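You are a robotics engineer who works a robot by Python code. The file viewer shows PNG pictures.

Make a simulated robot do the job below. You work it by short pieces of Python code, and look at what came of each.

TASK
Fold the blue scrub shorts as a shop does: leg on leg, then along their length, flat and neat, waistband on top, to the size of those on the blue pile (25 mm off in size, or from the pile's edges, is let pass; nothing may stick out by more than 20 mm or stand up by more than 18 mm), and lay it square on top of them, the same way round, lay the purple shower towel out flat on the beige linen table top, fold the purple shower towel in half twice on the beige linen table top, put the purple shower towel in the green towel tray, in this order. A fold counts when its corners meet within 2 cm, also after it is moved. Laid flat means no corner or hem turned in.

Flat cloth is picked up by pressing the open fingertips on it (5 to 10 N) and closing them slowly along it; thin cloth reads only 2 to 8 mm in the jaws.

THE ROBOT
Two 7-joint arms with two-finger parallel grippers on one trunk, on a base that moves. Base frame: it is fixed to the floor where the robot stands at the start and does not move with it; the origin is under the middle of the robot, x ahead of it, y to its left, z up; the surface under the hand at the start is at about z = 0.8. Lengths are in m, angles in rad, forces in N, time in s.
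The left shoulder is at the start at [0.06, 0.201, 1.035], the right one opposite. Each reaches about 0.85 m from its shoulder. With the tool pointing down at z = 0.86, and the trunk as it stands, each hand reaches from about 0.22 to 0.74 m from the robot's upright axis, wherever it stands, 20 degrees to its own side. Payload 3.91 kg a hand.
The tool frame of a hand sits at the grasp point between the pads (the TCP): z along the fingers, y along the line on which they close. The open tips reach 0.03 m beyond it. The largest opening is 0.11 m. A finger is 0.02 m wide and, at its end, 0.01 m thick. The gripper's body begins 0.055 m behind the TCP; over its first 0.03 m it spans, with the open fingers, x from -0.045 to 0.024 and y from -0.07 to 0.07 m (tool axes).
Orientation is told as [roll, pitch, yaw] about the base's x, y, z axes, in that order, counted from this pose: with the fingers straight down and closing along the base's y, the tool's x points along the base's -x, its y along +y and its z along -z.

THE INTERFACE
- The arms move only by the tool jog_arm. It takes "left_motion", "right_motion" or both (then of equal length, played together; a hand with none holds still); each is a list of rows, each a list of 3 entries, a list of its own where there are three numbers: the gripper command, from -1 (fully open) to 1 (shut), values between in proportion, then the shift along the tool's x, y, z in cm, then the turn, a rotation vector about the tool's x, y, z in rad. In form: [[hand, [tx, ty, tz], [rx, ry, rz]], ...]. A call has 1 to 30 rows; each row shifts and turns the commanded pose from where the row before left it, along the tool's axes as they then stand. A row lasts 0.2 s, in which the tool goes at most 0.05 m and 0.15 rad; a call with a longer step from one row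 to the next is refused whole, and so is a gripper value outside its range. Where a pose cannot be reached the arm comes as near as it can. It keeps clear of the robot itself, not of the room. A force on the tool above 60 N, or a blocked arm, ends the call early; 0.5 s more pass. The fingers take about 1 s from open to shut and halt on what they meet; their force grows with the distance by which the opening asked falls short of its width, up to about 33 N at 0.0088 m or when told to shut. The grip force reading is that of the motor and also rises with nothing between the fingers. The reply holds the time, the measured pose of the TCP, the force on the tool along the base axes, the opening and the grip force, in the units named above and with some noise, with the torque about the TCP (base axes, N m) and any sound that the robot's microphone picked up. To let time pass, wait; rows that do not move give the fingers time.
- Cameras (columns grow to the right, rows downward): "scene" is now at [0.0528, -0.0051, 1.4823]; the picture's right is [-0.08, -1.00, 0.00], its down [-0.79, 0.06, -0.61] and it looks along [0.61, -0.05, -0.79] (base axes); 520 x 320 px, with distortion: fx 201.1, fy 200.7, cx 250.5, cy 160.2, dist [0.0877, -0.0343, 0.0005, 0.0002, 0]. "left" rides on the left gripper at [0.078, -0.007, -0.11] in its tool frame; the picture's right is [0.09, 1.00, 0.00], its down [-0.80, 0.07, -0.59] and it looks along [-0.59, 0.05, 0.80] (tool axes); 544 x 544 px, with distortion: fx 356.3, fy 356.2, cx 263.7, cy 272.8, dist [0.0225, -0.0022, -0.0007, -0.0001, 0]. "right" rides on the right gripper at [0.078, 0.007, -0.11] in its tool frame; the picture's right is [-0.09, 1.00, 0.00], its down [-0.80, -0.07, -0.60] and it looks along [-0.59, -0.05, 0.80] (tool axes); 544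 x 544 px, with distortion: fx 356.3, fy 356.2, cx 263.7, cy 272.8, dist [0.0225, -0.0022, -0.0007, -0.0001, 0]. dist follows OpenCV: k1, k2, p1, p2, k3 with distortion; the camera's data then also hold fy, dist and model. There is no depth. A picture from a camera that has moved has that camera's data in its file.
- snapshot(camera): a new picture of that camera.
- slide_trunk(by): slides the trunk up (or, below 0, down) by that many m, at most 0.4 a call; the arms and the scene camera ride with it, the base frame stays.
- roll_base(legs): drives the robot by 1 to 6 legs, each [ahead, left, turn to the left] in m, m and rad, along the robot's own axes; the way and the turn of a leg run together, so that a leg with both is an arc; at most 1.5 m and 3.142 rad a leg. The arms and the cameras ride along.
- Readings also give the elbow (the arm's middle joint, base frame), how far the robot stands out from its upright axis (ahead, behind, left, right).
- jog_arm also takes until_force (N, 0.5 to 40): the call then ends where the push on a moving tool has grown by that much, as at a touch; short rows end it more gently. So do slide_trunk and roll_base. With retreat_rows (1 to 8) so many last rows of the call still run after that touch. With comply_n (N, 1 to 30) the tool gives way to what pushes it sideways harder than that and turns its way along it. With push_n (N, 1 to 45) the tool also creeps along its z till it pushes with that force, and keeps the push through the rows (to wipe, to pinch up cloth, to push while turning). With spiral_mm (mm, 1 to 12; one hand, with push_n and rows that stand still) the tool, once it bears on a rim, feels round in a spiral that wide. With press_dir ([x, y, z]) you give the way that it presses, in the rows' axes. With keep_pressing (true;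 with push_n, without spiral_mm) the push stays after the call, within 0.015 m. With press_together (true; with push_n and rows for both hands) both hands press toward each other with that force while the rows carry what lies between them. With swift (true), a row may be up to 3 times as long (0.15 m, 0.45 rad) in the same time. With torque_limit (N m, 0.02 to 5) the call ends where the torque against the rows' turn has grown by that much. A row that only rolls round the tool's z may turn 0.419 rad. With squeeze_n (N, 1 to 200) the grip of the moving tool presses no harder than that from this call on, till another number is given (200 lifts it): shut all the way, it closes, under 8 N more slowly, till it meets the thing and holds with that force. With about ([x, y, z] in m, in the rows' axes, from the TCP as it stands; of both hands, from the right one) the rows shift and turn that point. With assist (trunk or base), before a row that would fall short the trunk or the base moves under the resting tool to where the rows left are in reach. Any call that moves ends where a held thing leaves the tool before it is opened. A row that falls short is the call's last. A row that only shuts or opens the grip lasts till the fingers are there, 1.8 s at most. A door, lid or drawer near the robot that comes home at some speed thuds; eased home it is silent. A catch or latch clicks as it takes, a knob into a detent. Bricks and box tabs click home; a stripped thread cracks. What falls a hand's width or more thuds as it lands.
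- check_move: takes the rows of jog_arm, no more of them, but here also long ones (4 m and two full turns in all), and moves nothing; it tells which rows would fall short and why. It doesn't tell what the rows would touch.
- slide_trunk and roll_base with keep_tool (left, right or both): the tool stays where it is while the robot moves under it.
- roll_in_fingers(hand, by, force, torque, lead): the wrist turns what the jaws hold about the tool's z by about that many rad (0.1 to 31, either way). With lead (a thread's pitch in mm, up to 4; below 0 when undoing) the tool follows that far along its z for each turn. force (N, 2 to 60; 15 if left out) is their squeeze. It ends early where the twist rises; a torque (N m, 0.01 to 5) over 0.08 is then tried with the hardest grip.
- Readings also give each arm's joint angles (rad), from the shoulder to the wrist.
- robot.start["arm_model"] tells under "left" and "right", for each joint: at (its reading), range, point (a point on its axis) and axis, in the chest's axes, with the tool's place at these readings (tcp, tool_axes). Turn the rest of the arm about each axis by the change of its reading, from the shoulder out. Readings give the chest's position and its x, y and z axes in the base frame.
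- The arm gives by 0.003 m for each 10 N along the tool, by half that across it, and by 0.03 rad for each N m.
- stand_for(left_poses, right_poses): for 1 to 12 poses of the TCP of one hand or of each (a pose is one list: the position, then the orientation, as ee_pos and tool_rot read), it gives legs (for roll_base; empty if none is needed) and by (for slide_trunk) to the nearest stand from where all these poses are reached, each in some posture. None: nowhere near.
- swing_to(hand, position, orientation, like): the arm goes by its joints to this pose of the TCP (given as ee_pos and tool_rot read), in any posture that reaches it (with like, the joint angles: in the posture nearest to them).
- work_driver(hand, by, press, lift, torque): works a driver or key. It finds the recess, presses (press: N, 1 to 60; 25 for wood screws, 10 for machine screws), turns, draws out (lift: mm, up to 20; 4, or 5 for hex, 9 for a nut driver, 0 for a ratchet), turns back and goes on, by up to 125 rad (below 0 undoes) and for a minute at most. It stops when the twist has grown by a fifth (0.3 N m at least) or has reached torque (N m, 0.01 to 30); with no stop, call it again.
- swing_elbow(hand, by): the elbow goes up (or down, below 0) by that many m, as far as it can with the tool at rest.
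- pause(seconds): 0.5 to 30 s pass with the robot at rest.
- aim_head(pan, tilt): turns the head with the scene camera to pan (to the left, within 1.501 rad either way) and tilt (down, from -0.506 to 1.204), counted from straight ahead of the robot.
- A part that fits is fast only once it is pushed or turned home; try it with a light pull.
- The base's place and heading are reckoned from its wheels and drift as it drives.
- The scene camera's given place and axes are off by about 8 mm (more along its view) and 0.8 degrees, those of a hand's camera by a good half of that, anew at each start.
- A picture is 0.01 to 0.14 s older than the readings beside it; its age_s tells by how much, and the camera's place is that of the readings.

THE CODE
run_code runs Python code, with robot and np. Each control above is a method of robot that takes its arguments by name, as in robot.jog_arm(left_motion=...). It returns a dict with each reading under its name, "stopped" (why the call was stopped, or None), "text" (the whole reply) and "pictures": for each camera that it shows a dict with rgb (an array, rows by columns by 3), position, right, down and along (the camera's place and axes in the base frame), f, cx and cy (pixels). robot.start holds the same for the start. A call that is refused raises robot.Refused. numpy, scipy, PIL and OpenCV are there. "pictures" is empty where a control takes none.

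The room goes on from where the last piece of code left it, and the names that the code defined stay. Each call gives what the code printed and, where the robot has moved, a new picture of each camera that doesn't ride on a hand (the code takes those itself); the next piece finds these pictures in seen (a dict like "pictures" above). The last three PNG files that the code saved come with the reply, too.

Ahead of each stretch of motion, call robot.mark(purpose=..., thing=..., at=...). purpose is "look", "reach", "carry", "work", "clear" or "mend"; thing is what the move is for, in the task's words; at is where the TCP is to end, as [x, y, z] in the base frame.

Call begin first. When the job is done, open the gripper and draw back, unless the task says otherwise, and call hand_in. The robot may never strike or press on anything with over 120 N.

Request:
begin()

```text
The code runs in /workdir/runs/start0.
clock: 0.0
left_ee_pos: [0.3146, 0.479, 1.1669]
left_tool_rot: [0.0, 0.002, 0.0]
left_force: [0.0, 0.0, 0.0]
left_ft_torque: [0.0, 0.0, 0.0]
left_finger_gap: 0.11
left_grasp_force: 0.1
left_joint angles: [0.473, -0.035, -0.042, 1.365, -0.305, 1.63, -0.56]
left_elbow: [0.049, 0.312, 1.354]
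right_ee_pos: [0.376, 0.0271, 1.0809]
right_tool_rot: [0.0, 0.002, 0.0]
right_force: [0.0, 0.0, 0.0]
right_ft_torque: [0.0, 0.0, 0.0]
right_finger_gap: 0.11
right_grasp_force: 0.0
right_joint angles: [-0.656, 0.485, 0.148, 1.56, -0.318, 1.368, 0.901]
right_elbow: [0.185, -0.214, 1.349]
trunk travel left (down, up): [-0.479, 0.111]
robot x, y, heading: [0.0001, -0.0023, -0.004]
stands out: [0.43, 0.29, 0.55, 0.3]
chest position: [0.0013, 0.001, 1.0349]
chest axes: [[1.0, 0.0, -0.0012], [0.0, 1.0, -0.001], [0.0012, 0.001, 1.0]]
head pan, tilt: [-0.082, 0.913]
at 0 s; pictures: scene
```

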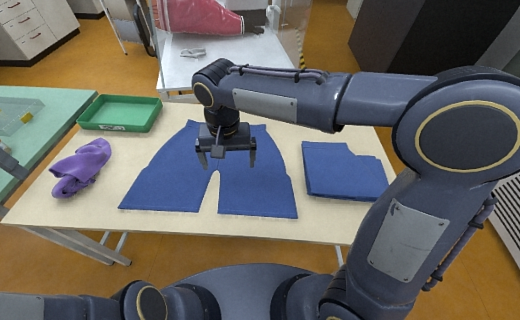

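```python
import numpy as np, cv2, json
from PIL import Image
print(robot.start.keys())
print(robot.start['arm_model'])
def save(p,name,scale=1):
    im=Image.fromarray(p['rgb'])
    if scale!=1: im=im.resize((int(im.width*scale),int(im.height*scale)),Image.LANCZOS)
    im.save(name)
P={}
for c in ['scene','left','right']:
    r=robot.snapshot(camera=c)
    P[c]=r['pictures'][c]
    print({k:v for k,v in P[c].items() if k!='rgb'})
save(P['scene'],'s.png',3);save(P['left'],'l.png',2);save(P['right'],'r.png',2)
print(r['text'])
```

```text
dict_keys(['stopped', 'text', 'clock', 'left_ee_pos', 'left_tool_rot', 'left_force', 'left_ft_torque', 'left_finger_gap', 'left_grasp_force', 'left_joint angles', 'left_elbow', 'right_ee_pos', 'right_tool_rot', 'right_force', 'right_ft_torque', 'right_finger_gap', 'right_grasp_force', 'right_joint angles', 'right_elbow', 'trunk travel left (down, up)', 'robot x, y, heading', 'stands out', 'chest position', 'chest axes', 'head pan, tilt', 'pictures', 'arm_model'])
{'left': {'at': [0.47246, -0.03508, -0.04154, 1.36555, -0.30596, 1.63049, -0.5599], 'range': [[-2.25147, 2.25147], [-1.46608, 2.05949], [-2.56563, 2.56563], [0.03491, 2.6529], [-2.86234, 2.86234], [-2.00713, 2.00713], [-3.00197, 3.00197]], 'point': [[0.0589, 0.1454, -0.1507], [0.0587, 0.2004, 0.0005], [0.0554, 0.2335, 0.0963], [0.0478, 0.3108, 0.3198], [0.1322, 0.3638, 0.3259], [0.3116, 0.4763, 0.3389], [0.3117, 0.4765, 0.2689]], 'axis': [[-0.0012, 0.342, 0.9397], [-0.4547, 0.8367, -0.3051], [0.0324, -0.3268, -0.9446], [-0.4913, 0.8178, -0.2998], [-0.8455, -0.5305, -0.0613], [-0.5315, 0.8471, 0.001], [-0.0009, -0.0017, 1.0]], 'slides': [False, False, False, False, False, False, False], 'tcp': [0.3118, 0.4767, 0.1339], 'tool_axes': [[-1.0, -0.0005, -0.0009], [-0.0005, 1.0, 0.0017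], [0.0009, 0.0017, -1.0]]}, 'right': {'at': [-0.65537, 0.48485, 0.14783, 1.5598, -0.31782, 1.36921, 0.90076], 'range': [[-2.25147, 2.25147], [-1.46608, 2.05949], [-2.56563, 2.56563], [0.03491, 2.6529], [-2.86234, 2.86234], [-2.00713, 2.00713], [-3.00197, 3.00197]], 'point': [[0.0589, -0.1471, -0.151], [0.0587, -0.2024, 0.0001], [0.0961, -0.2062, 0.0943], [0.1833, -0.2151, 0.3141], [0.244, -0.1383, 0.2943], [0.373, 0.0247, 0.2522], [0.3731, 0.0248, 0.1822]], 'axis': [[0.0012, 0.3438, -0.939], [-0.6099, 0.7444, 0.2718], [0.3684, -0.0374, 0.9289], [-0.7066, 0.6381, 0.3059], [0.6082, 0.7686, -0.1984], [-0.7843, 0.6204, -0.0005], [0.0015, 0.0012, -1.0]], 'slides': [False, False, False, False, False, False, False], 'tcp': [0.3733, 0.025, 0.0472], 'tool_axes': [[-1.0, -0.0007, -0.0015], [-0.0007, 1.0, 0.0012], [0.0015, 0.0012, -1.0]]}}
{'position': array([ 0.0528, -0.0051,  1.4823]), 'right': array([-0.0811, -0.9967,  0.0011]), 'down': array([-0.7889,  0.0635, -0.6112]), 'along': array([ 0.6092, -0.0504, -0.7914]), 'f': 201.1, 'cx': 250.5, 'cy': 160.2, 'fy': 200.7, 'dist': array([ 0.0877, -0.0343,  0.0005,  0.0002,  0.    ]), 'model': 'radial', 'age_s': 0.035}
{'position': array([0.238 , 0.4718, 1.276 ]), 'right': array([-8.900e-02,  9.961e-01, -7.000e-04]), 'down': array([0.8021, 0.0721, 0.5928]), 'along': array([ 0.5906,  0.0522, -0.8054]), 'f': 356.3, 'cx': 263.7, 'cy': 272.8, 'fy': 356.2, 'dist': array([ 0.0225, -0.0022, -0.0007, -0.0001,  0.    ]), 'model': 'radial', 'age_s': 0.045}
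{'position': array([0.299 , 0.0347, 1.1906]), 'right': array([ 0.087 ,  0.9962, -0.0016]), 'down': array([ 0.8017, -0.069 ,  0.5938]), 'along': array([ 0.5914, -0.0528, -0.8046]), 'f': 356.3, 'cx': 263.7, 'cy': 272.8, 'fy': 356.2, 'dist': array([ 0.0225, -0.0022, -0.0007, -0.0001,  0.    ]), 'model': 'radial', 'age_s': 0.042}
taken
at 0 s; pictures: s.png, l.png, r.png
```

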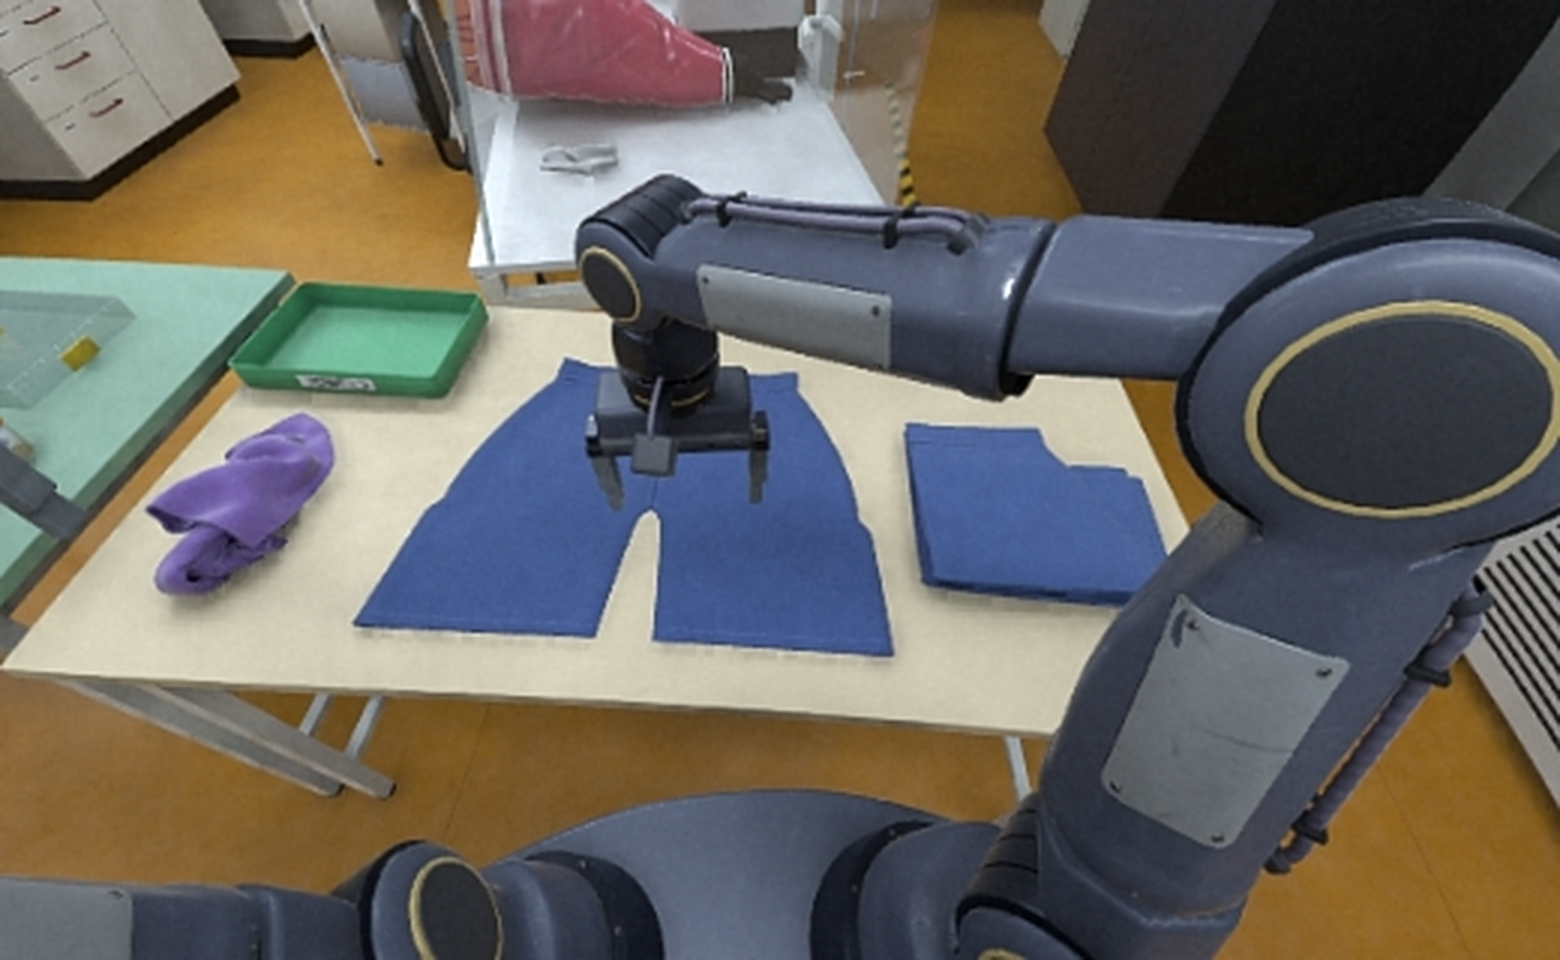

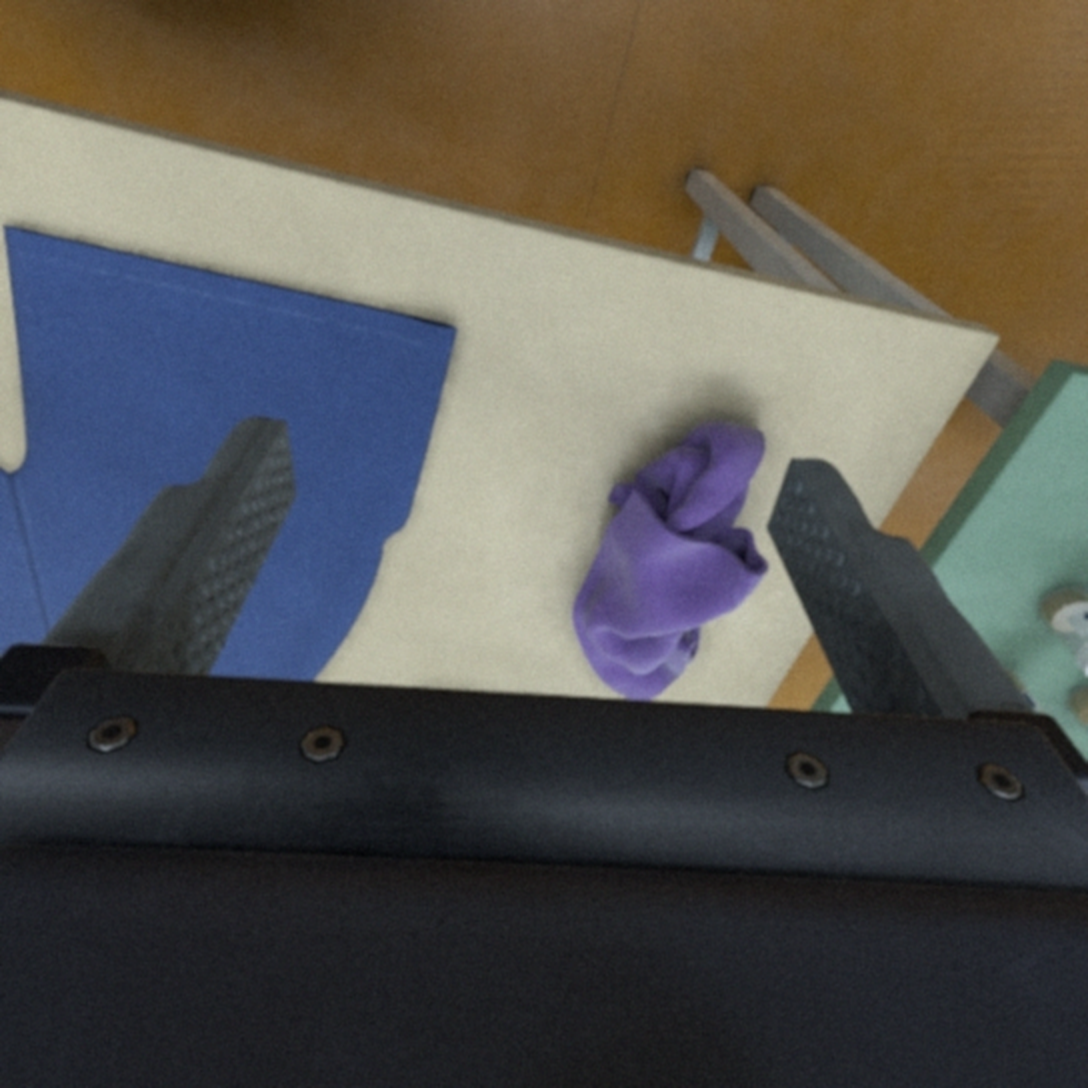

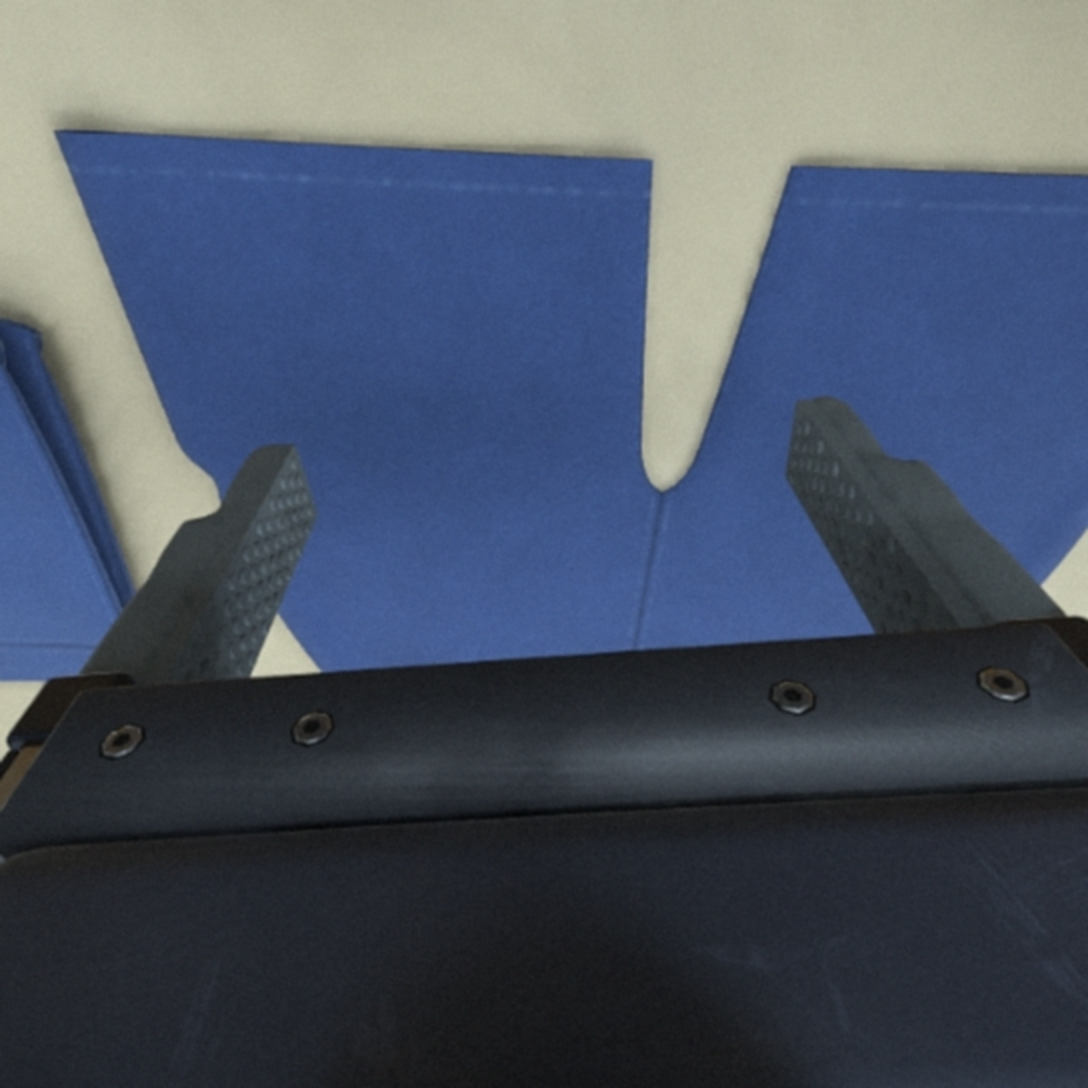

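```python
def KD(p): return np.array([[p['f'],0,p['cx']],[0,p.get('fy',p['f']),p['cy']],[0,0,1.]]), np.array(p['dist'],float)
def Rm(p): return np.array([p['right'],p['down'],p['along']],float)
def ray(p,u,v):
    K,D=KD(p)
    x=cv2.undistortPointsIter(np.array([[[u,v]]],float),K,D,None,None,(3,100,1e-9))[0,0]
    d=Rm(p).T@np.array([x[0],x[1],1.]); return d/np.linalg.norm(d)
def bp(p,u,v,z=0.8):
    d=ray(p,u,v); o=np.array(p['position']); return o+d*(z-o[2])/d[2]
def proj(p,X):
    X=np.atleast_2d(np.array(X,float)); K,D=KD(p)
    c=(X-np.array(p['position']))@Rm(p).T
    x=c[:,0]/c[:,2]; y=c[:,1]/c[:,2]; r2=x*x+y*y
    k=1+D[0]*r2+D[1]*r2**2+D[4]*r2**3
    xd=x*k+2*D[2]*x*y+D[3]*(r2+2*x*x); yd=y*k+D[2]*(r2+2*y*y)+2*D[3]*x*y
    uv=np.stack([K[0,0]*xd+K[0,2],K[1,1]*yd+K[1,2]],1)
    uv[(c[:,2]<=0.01)|(r2>3.0)]=-1000
    return uv
def tri(obs):
    A=np.zeros((3,3));b=np.zeros(3)
    for p,u,v in obs:
        d=ray(p,u,v);M=np.eye(3)-np.outer(d,d);A+=M;b+=M@np.array(p['position'])
    X=np.linalg.solve(A,b)
    return X,[np.round(proj(p,X)[0]-[u,v],1) for p,u,v in obs]
def ortho(p,z=0.8,xr=(0.15,0.95),yr=(-0.75,0.85),res=0.001,name=None,grid=0.1,pts=None):
    xs=np.arange(xr[1],xr[0],-res); ys=np.arange(yr[1],yr[0],-res)
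    Y,X=np.meshgrid(ys,xs)
    uv=proj(p,np.stack([X.ravel(),Y.ravel(),np.full(X.size,z)],1)).astype(np.float32)
    im=cv2.remap(p['rgb'],uv[:,0].reshape(X.shape),uv[:,1].reshape(X.shape),cv2.INTER_CUBIC)
    raw=im.copy()
    if grid:
        ov=im.copy()
        for g in np.arange(np.ceil(xr[0]/grid)*grid,xr[1],grid):
            r=int(round((xr[1]-g)/res)); cv2.line(ov,(0,r),(im.shape[1],r),(255,255,0),1); cv2.putText(im,f'{g:.2f}',(2,r-3),0,0.45,(255,0,0),1);cv2.putText(ov,f'{g:.2f}',(2,r-3),0,0.45,(255,0,0),1)
        for g in np.arange(np.ceil(yr[0]/grid)*grid,yr[1],grid):
            c=int(round((yr[1]-g)/res)); cv2.line(ov,(c,0),(c,im.shape[0]),(255,255,0),1); cv2.putText(im,f'{g:.2f}',(c+2,14),0,0.45,(255,0,0),1);cv2.putText(ov,f'{g:.2f}',(c+2,14),0,0.45,(255,0,0),1)
        im=cv2.addWeighted(im,0.65,ov,0.35,0)
    if pts is not None:
        for q in pts: cv2.circle(im,(int(round((yr[1]-q[1])/res)),int(round((xr[1]-q[0])/res))),4,(255,0,0),1)
    if name: Image.fromarray(im).save(name)
    return raw
S,L,R=P['scene'],P['left'],P['right']
def s3(u,v): return ((u+.5)/3-.5,(v+.5)/3-.5)
def h2(u,v): return ((u+.5)/2-.5,(v+.5)/2-.5)
print(tri([(S,*s3(596,637)),(L,*h2(5,226)),(R,*h2(792,166))]))
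print(tri([(S,*s3(354,624)),(L,*h2(456,327))]))
print(tri([(S,*s3(893,656)),(R,*h2(55,130))]))
print(tri([(S,*s3(653,640)),(R,*h2(652,160))]))
print(tri([(S,*s3(651,510)),(R,*h2(663,491)),(L,*h2(12,473))]))
print(tri([(S,*s3(2,666)),(L,*h2(998,336))]))
ortho(S,name='os.png');ortho(L,name='ol.png');ortho(R,name='or.png');
```

```text
(array([0.3696052 , 0.15718452, 0.79328967]), [array([-0.2, -1.4]), array([ 0.2, -3.6]), array([-1.5, -0.3])])
(array([0.40849362, 0.43801801, 0.79578756]), [array([ 0.1, -0.4]), array([ 0.3, -1.1])])
(array([ 0.32240309, -0.19948543,  0.77882188]), [array([ 0.8, -1.2]), array([ 2.8, -4.5])])
(array([0.36444256, 0.09232318, 0.77108116]), [array([-0.2, -0. ]), array([-0.7,  0. ])])
(array([0.55453338, 0.09869261, 0.78995405]), [array([-0.6, -1.4]), array([-1.8, -0.9]), array([ 0.4, -3. ])])
(array([0.38692076, 0.8044316 , 0.7968066 ]), [array([-0.7,  0.7]), array([-1.6,  1.8])])
at 0 s; pictures: os.png, ol.png, or.png
```

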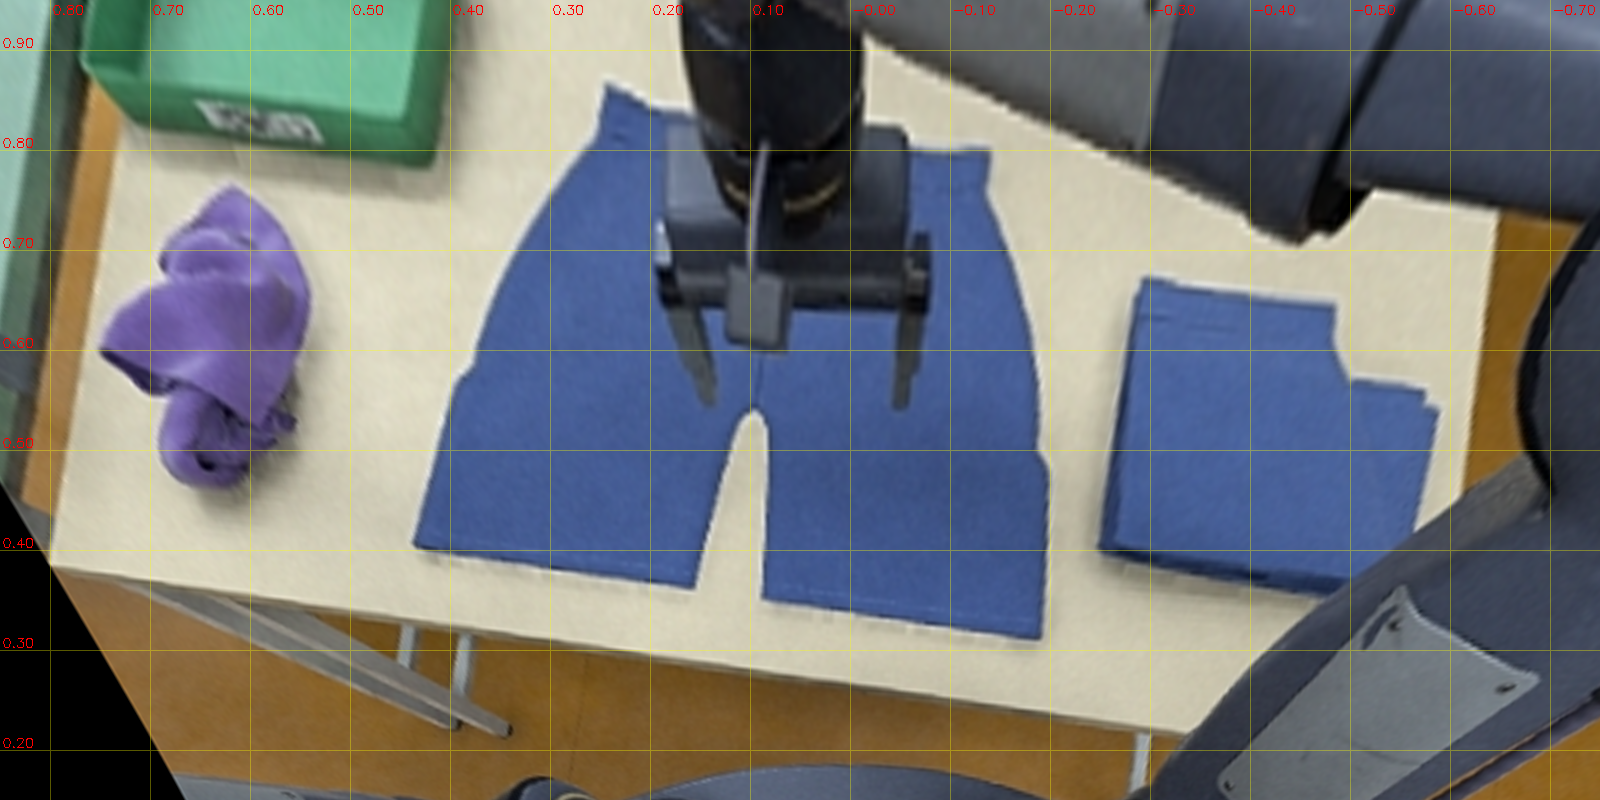

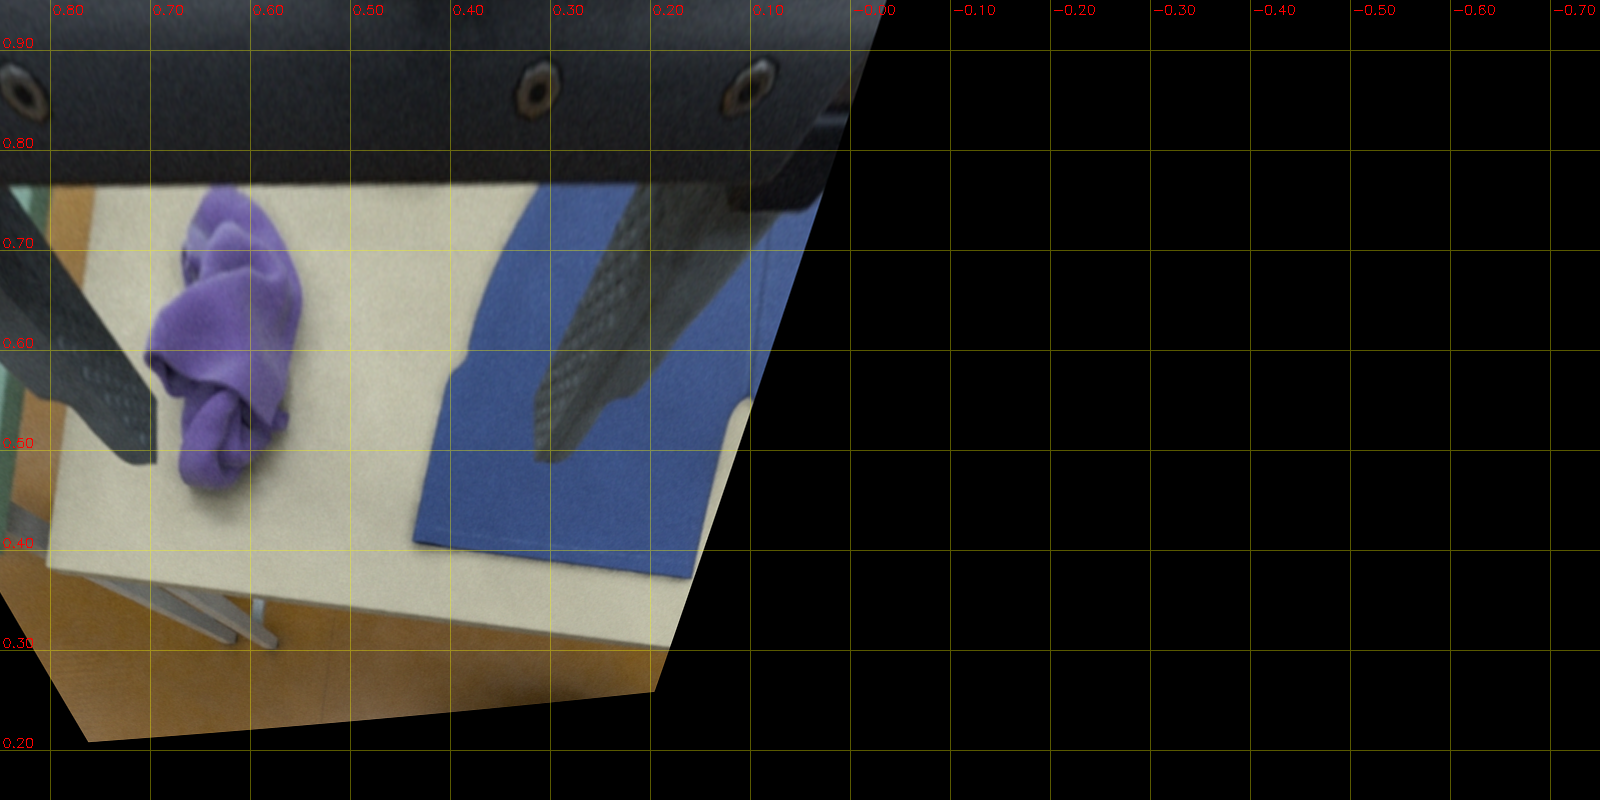

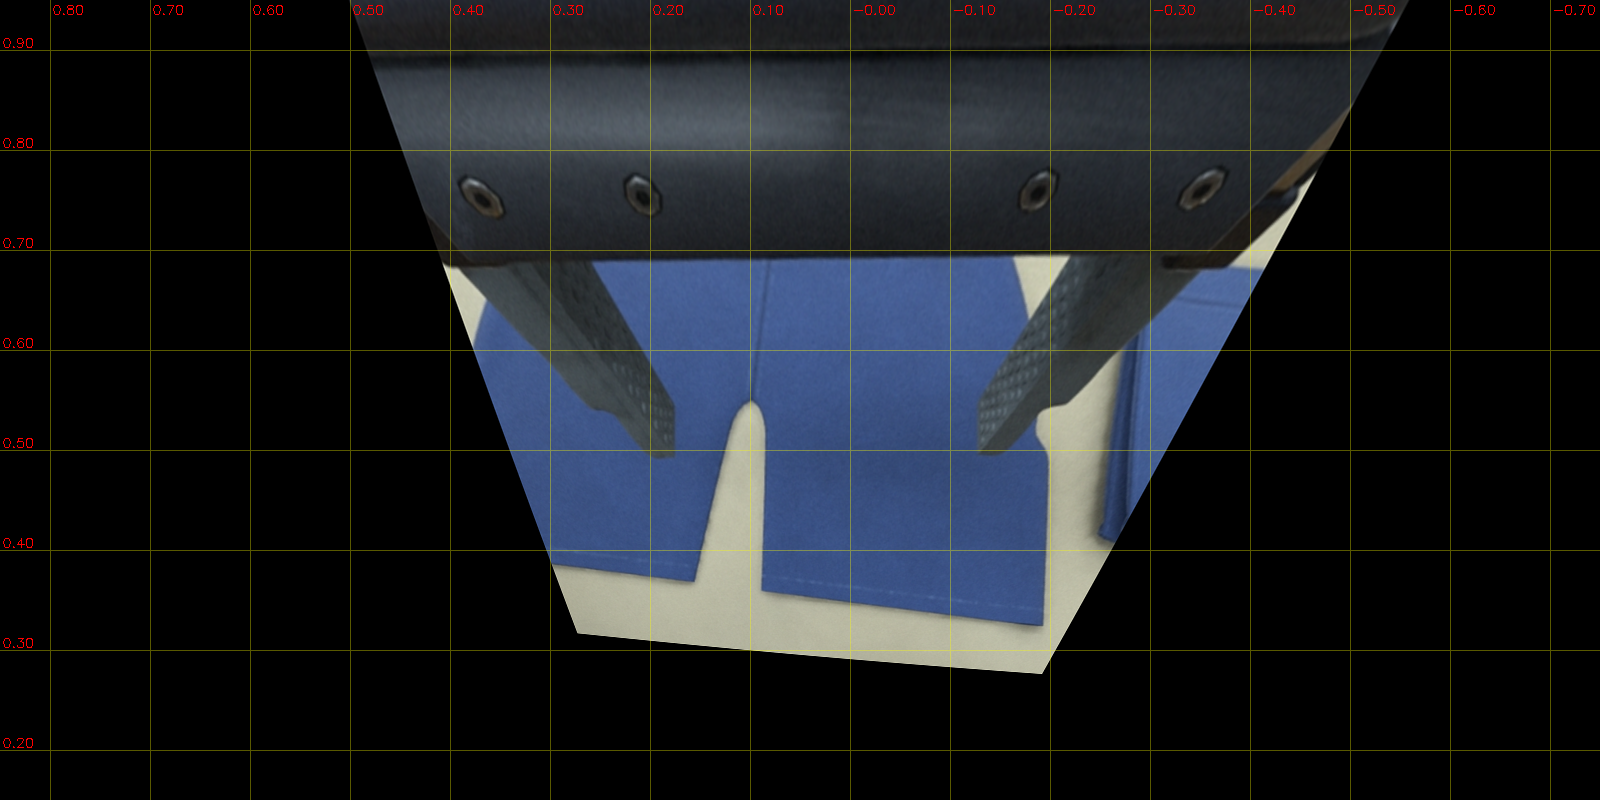

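```python
def crop(p,box,name,s=6):
    im=Image.fromarray(p['rgb']).crop(box); im=im.resize((int(im.width*s),int(im.height*s)),Image.BICUBIC); im.save(name)
def avg(cam,n=6):
    ps=[robot.snapshot(camera=cam)['pictures'][cam] for i in range(n)]
    p=dict(ps[-1]); p['rgb']=np.clip(np.mean([q['rgb'].astype(float) for q in ps],0)+.5,0,255).astype(np.uint8); return p
S0=avg('scene');L0=avg('left');R0=avg('right')
crop(S0,(285,115,410,215),'a.png',10)
crop(R0,(0,40,200,360),'b.png',4)
crop(L0,(180,130,420,360),'c.png',5)
for z in [0.2,0.3,0.4]: print('base front',z,bp(S,*s3(790,790),z),bp(S,*s3(520,860),z))
for z in [0.85,0.9,0.95]: print('sh',z,bp(S,*s3(560,853),z),bp(S,*s3(900,822),z),bp(S,*s3(662,940),z),bp(S,*s3(812,920),z))
print('far edge',bp(S,*s3(490,305)),bp(S,*s3(600,312)), 'right edge',bp(S,*s3(1125,382)),bp(S,*s3(1190,525)))
for u,v in [(298,282),(484,293),(447,380),(231,362)]: print('tray',bp(S,*s3(u,v),0.85))
print(robot.snapshot(camera='scene')['text'])
```

```text
base front 0.2 [ 0.29627219 -0.09758378  0.2       ] [0.23043205 0.39086222 0.2       ]
base front 0.3 [ 0.27728504 -0.09037144  0.3       ] [0.21657944 0.35998316 0.3       ]
base front 0.4 [ 0.25829789 -0.08315911  0.4       ] [0.20272682 0.32910409 0.4       ]
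sh 0.85 [0.1421268  0.15641465 0.85      ] [ 0.14034056 -0.1467436   0.85      ] [0.07474227 0.0663997  0.85      ] [ 0.07730546 -0.05719338  0.85      ]
sh 0.9 [0.13506316 0.14364266 0.9       ] [ 0.13341817 -0.13554293  0.9       ] [0.07300715 0.06074577 0.9       ] [ 0.07536766 -0.05307402  0.9       ]
sh 0.95 [0.12799952 0.13087066 0.95      ] [ 0.12649578 -0.12434227  0.95      ] [0.07127204 0.05509183 0.95      ] [ 0.07342986 -0.04895467  0.95      ]
far edge [1.01702628 0.38961328 0.8       ] [0.98533732 0.19372993 0.8       ] right edge [ 0.73034543 -0.65424415  0.8       ] [ 0.46041969 -0.61447002  0.8       ]
tray [1.02601224 0.68387399 0.85      ]
tray [0.98023921 0.37607848 0.85      ]
tray [0.76660591 0.391619   0.85      ]
tray [0.82602671 0.7079275  0.85      ]
taken
at 0 s; pictures: a.png, b.png, c.png
```

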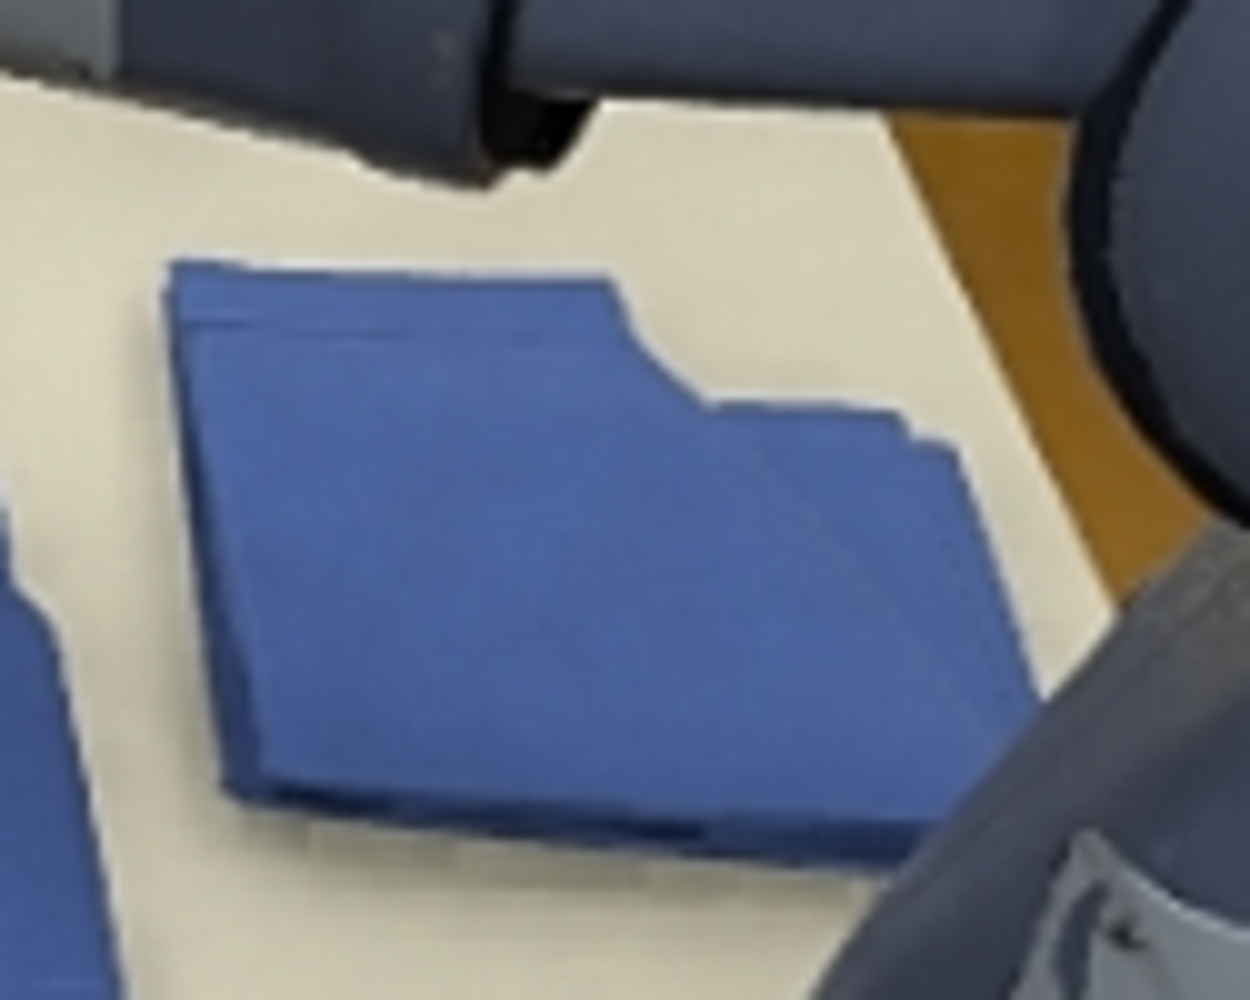

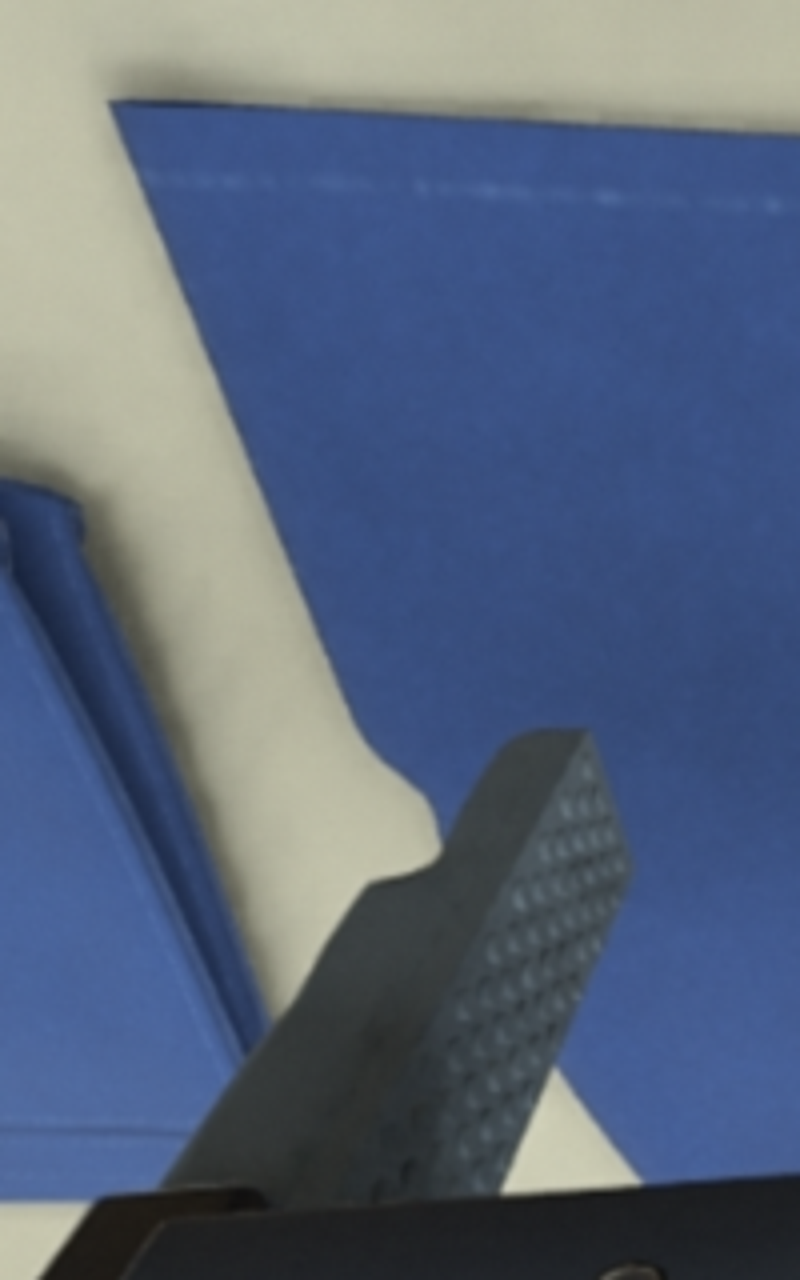

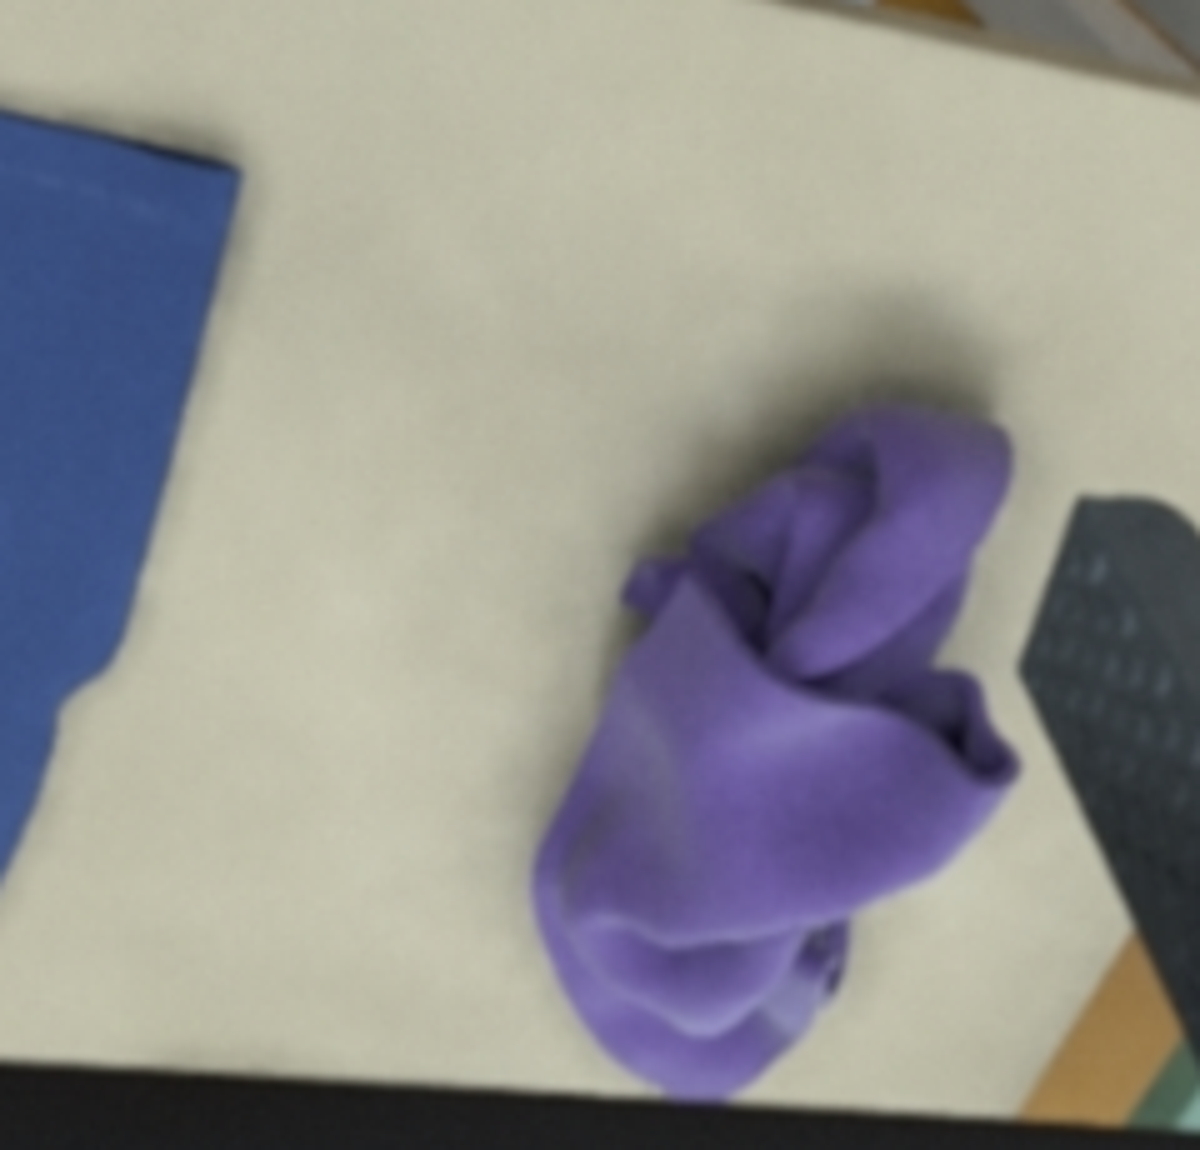

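```python
crop(S0,(60,215,360,320),'a.png',5)
crop(L0,(300,50,544,230),'b.png',5)
A=np.radians(-7.7); U=np.array([np.cos(A),np.sin(A),0]); V=np.array([-np.sin(A),np.cos(A),0]); Z=np.array([0,0,1.])
def uv(X): X=np.array(X); return np.round([X@U,X@V,X[2]],3)
for ob in [[(S,*s3(390,792)),(L,*h2(697,174))],[(S,*s3(333,792)),(L,*h2(762,190))]]:
    X,e=tri(ob); print(X,uv(X),e)
for z in [0.0,0.1,0.2,0.4]:
    print(z,[uv(bp(S,*s3(*q),z)) for q in [(378,700),(352,755),(320,700),(305,735),(1012,740),(1022,795)]])
for x in [0.8,0.85,0.9,1.0]:
    print(x,robot.stand_for(right_poses=[[x,-0.2,0.83,0,0,0]]))
```

```text
[ 0.41888605  0.76455831 -0.02998029] [ 0.313  0.814 -0.03 ] [array([-0., -0.]), array([-0. ,  0.1])]
[ 0.42662654  0.86880064 -0.00134068] [ 0.306  0.918 -0.001] [array([ 0.2, -0.4]), array([ 0.4, -0.6])]
0.0 [array([0.497, 0.909, 0.   ]), array([0.378, 0.913, 0.   ]), array([0.493, 1.042, 0.   ]), array([0.416, 1.036, 0.   ]), array([ 0.482, -0.571,  0.   ]), array([ 0.37 , -0.567,  0.   ])]
0.1 [array([0.467, 0.848, 0.1  ]), array([0.356, 0.851, 0.1  ]), array([0.463, 0.972, 0.1  ]), array([0.391, 0.966, 0.1  ]), array([ 0.453, -0.532,  0.1  ]), array([ 0.349, -0.529,  0.1  ])]
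0.2 [array([0.437, 0.787, 0.2  ]), array([0.334, 0.79 , 0.2  ]), array([0.434, 0.902, 0.2  ]), array([0.367, 0.897, 0.2  ]), array([ 0.424, -0.494,  0.2  ]), array([ 0.328, -0.49 ,  0.2  ])]
0.4 [array([0.377, 0.665, 0.4  ]), array([0.29 , 0.667, 0.4  ]), array([0.374, 0.761, 0.4  ]), array([0.318, 0.757, 0.4  ]), array([ 0.366, -0.416,  0.4  ]), array([ 0.285, -0.413,  0.4  ])]
0.8 {'stopped': None, 'text': 'legs: [[0.225, 0.0, 0.0]]\nby: 0.1', 'legs': [[0.225, 0.0, 0.0]], 'by': 0.1, 'pictures': {}}
0.85 {'stopped': None, 'text': 'legs: [[0.3, 0.0, 0.0]]\nby: 0.1', 'legs': [[0.3, 0.0, 0.0]], 'by': 0.1, 'pictures': {}}
0.9 {'stopped': None, 'text': 'legs: [[0.3, 0.0, 0.0], [0.0, 0.0, 0.262]]\nby: 0.1', 'legs': [[0.3, 0.0, 0.0], [0.0, 0.0, 0.262]], 'by': 0.1, 'pictures': {}}
1.0 {'stopped': None, 'text': 'legs: [[0.3, 0.075, 0.0], [0.0, 0.0, 0.524]]\nby: 0.1', 'legs': [[0.3, 0.075, 0.0], [0.0, 0.0, 0.524]], 'by': 0.1, 'pictures': {}}
at 0 s; pictures: scene, a.png, b.png
```

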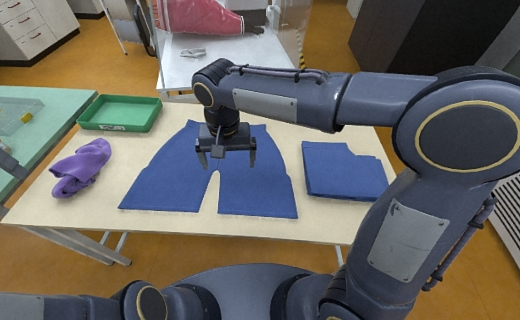

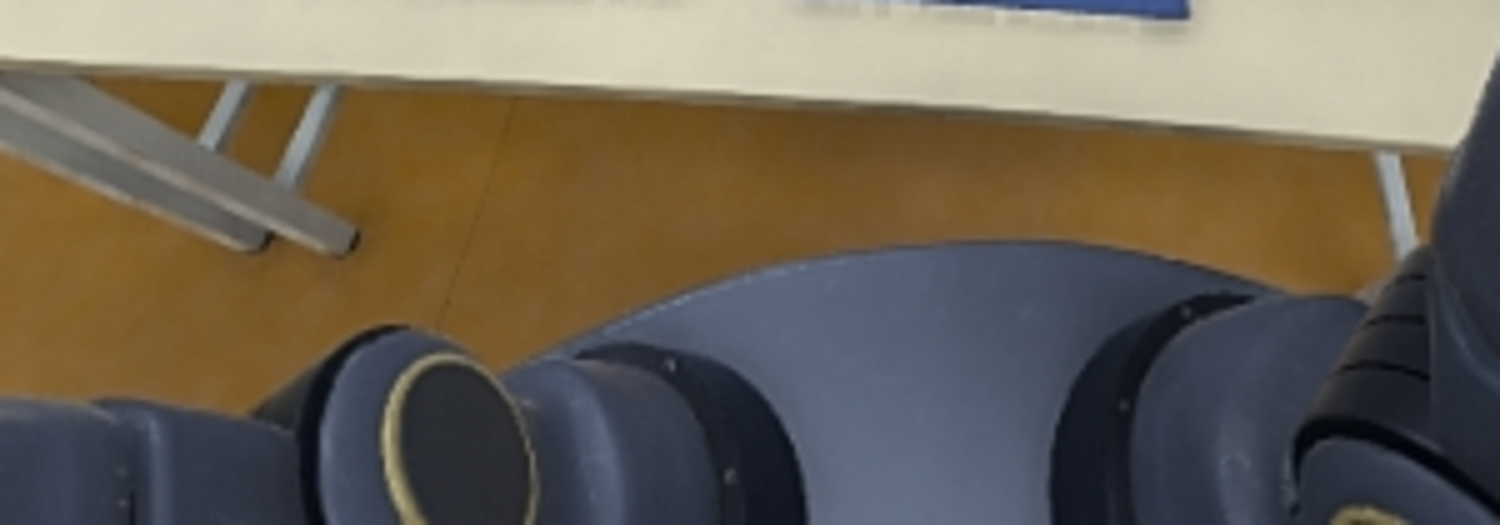

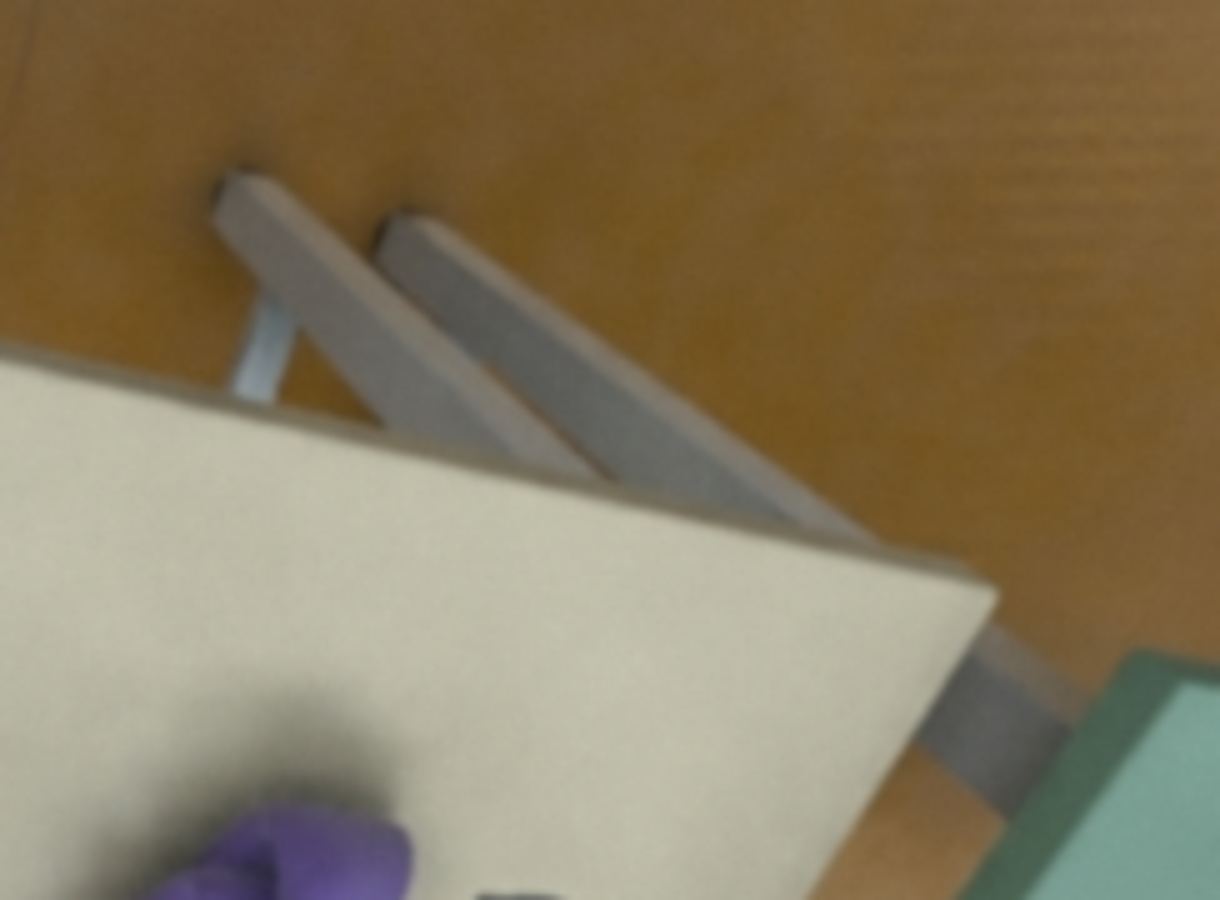

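```python
from scipy.spatial.transform import Rotation as Rot, Slerp
from scipy.interpolate import PchipInterpolator
RD=np.diag([-1.,1,-1])
def Rz(a): return Rot.from_euler('z',a).as_matrix()
def rot2R(r): return Rot.from_euler('xyz',r).as_matrix()@RD
def R2rot(R): return Rot.from_matrix(R@RD).as_euler('xyz')
def W(u,v,z): return U*u+V*v+Z*z
def ori(yaw=0,pitch=0,roll=0):
    """table frame, degrees: pitch>0 fingers point to +u, roll>0 fingers point to +v (both applied after yaw)"""
    return Rz(A)@Rot.from_euler('x',np.radians(roll)).as_matrix()@Rot.from_euler('y',-np.radians(pitch)).as_matrix()@Rz(np.radians(yaw))@RD
def tip(u,v,z,R): return (W(u,v,z)-0.03*R[:,2],R)
ST=dict(robot.start); GR={'left':-1.,'right':-1.}
def upd(r):
    for k,v in r.items():
        if k not in('pictures',): ST[k]=v
    return r
def cur(h): return np.array(ST[h+'_ee_pos'],float),rot2R(ST[h+'_tool_rot'])
def curtip(h):
    p,R=cur(h); return uv(p+0.03*R[:,2])
def torows(start,poses,grips):
    p,R=start; rows=[]
    for (q,Q),g in zip(poses,grips):
        rows.append([float(g),[float(x) for x in R.T@(q-p)*100],[float(x) for x in Rot.from_matrix(R.T@Q).as_rotvec()]]); p,R=q,Q
    return rows
def virt(pose,b):
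    x0,y0,h0=ST['robot x, y, heading']; M=Rz(h0-b[2]); p,R=pose
    return M@(p-np.array([b[0],b[1],b[3] if len(b)>3 else 0]))+np.array([x0,y0,0]),M@R
def B(u,v,th,dz=0): p=W(u,v,0); return (p[0],p[1],A+np.radians(th),dz)
def chk(Ls=None,Rs=None):
    kw={}
    if Ls: kw['left_motion']=torows(cur('left'),Ls,[0.5]*len(Ls))
    if Rs: kw['right_motion']=torows(cur('right'),Rs,[0.5]*len(Rs))
    return robot.check_move(**kw)['text']
# silhouette of the trunk's shelf
out=[(166,287),(200,272.4),(230,265.4),(264,263),(290,266.2),(316,273.6)]
pts=np.array([bp(S,*q,0.76) for q in out]); print(pts.round(3)); pts=np.vstack([pts,pts*[1,-1,1]])
for th in [0,10,15,20,30]: print(th,(pts[:,0]*np.cos(np.radians(th))-pts[:,1]*np.sin(np.radians(th))).max())
vc=0.17
for th,bu in [(15,0.04)]:
  for bv0,bv1 in [(0.25,-0.03),(0.22,-0.1),(0.22,-0.18)]:
    b0=B(bu,bv0,th); b1=B(bu,bv1,th)
    Ls=[virt(tip(0.37,vc+0.30,0.9,ori()),b0),virt(tip(0.37,vc+0.30,0.8,ori()),b0),virt(tip(0.37,vc+0.21,0.99,ori()),b0),virt(tip(0.37,vc-0.07,1.02,ori()),b1),virt(tip(0.37,vc-0.30,0.82,ori(roll=20)),b1)]
    Rs=[virt(tip(0.80,vc+0.17,0.9,ori(pitch=25)),b0),virt(tip(0.80,vc+0.17,0.8,ori(pitch=25)),b0),virt(tip(0.80,vc+0.13,0.91,ori(pitch=25)),b0),virt(tip(0.80,vc-0.13,0.91,ori(pitch=25,roll=15)),b1),virt(tip(0.80,vc-0.175,0.82,ori(pitch=25,roll=30)),b1)]
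    print(th,bv0,bv1,chk(Ls,Rs))
```

```text
[[ 0.153  0.238  0.76 ]
 [ 0.181  0.141  0.76 ]
 [ 0.192  0.048  0.76 ]
 [ 0.19  -0.06   0.76 ]
 [ 0.175 -0.141  0.76 ]
 [ 0.15  -0.217  0.76 ]]
0 0.19186106787039076
10 0.20299651957949463
15 0.21160942904953645
20 0.2254747085045563
30 0.2518126551577662
15 0.25 -0.03 left hand would fall short: row 5 (row 5: the arm would meet the other arm; short by 0.069 m and 0.087 rad; another posture of the arm reaches the last pose; with assist the robot looks for a place from which the rows are in reach)
15 0.22 -0.1 every row is in reach
15 0.22 -0.18 every row is in reach
at 0 s; pictures: scene
```

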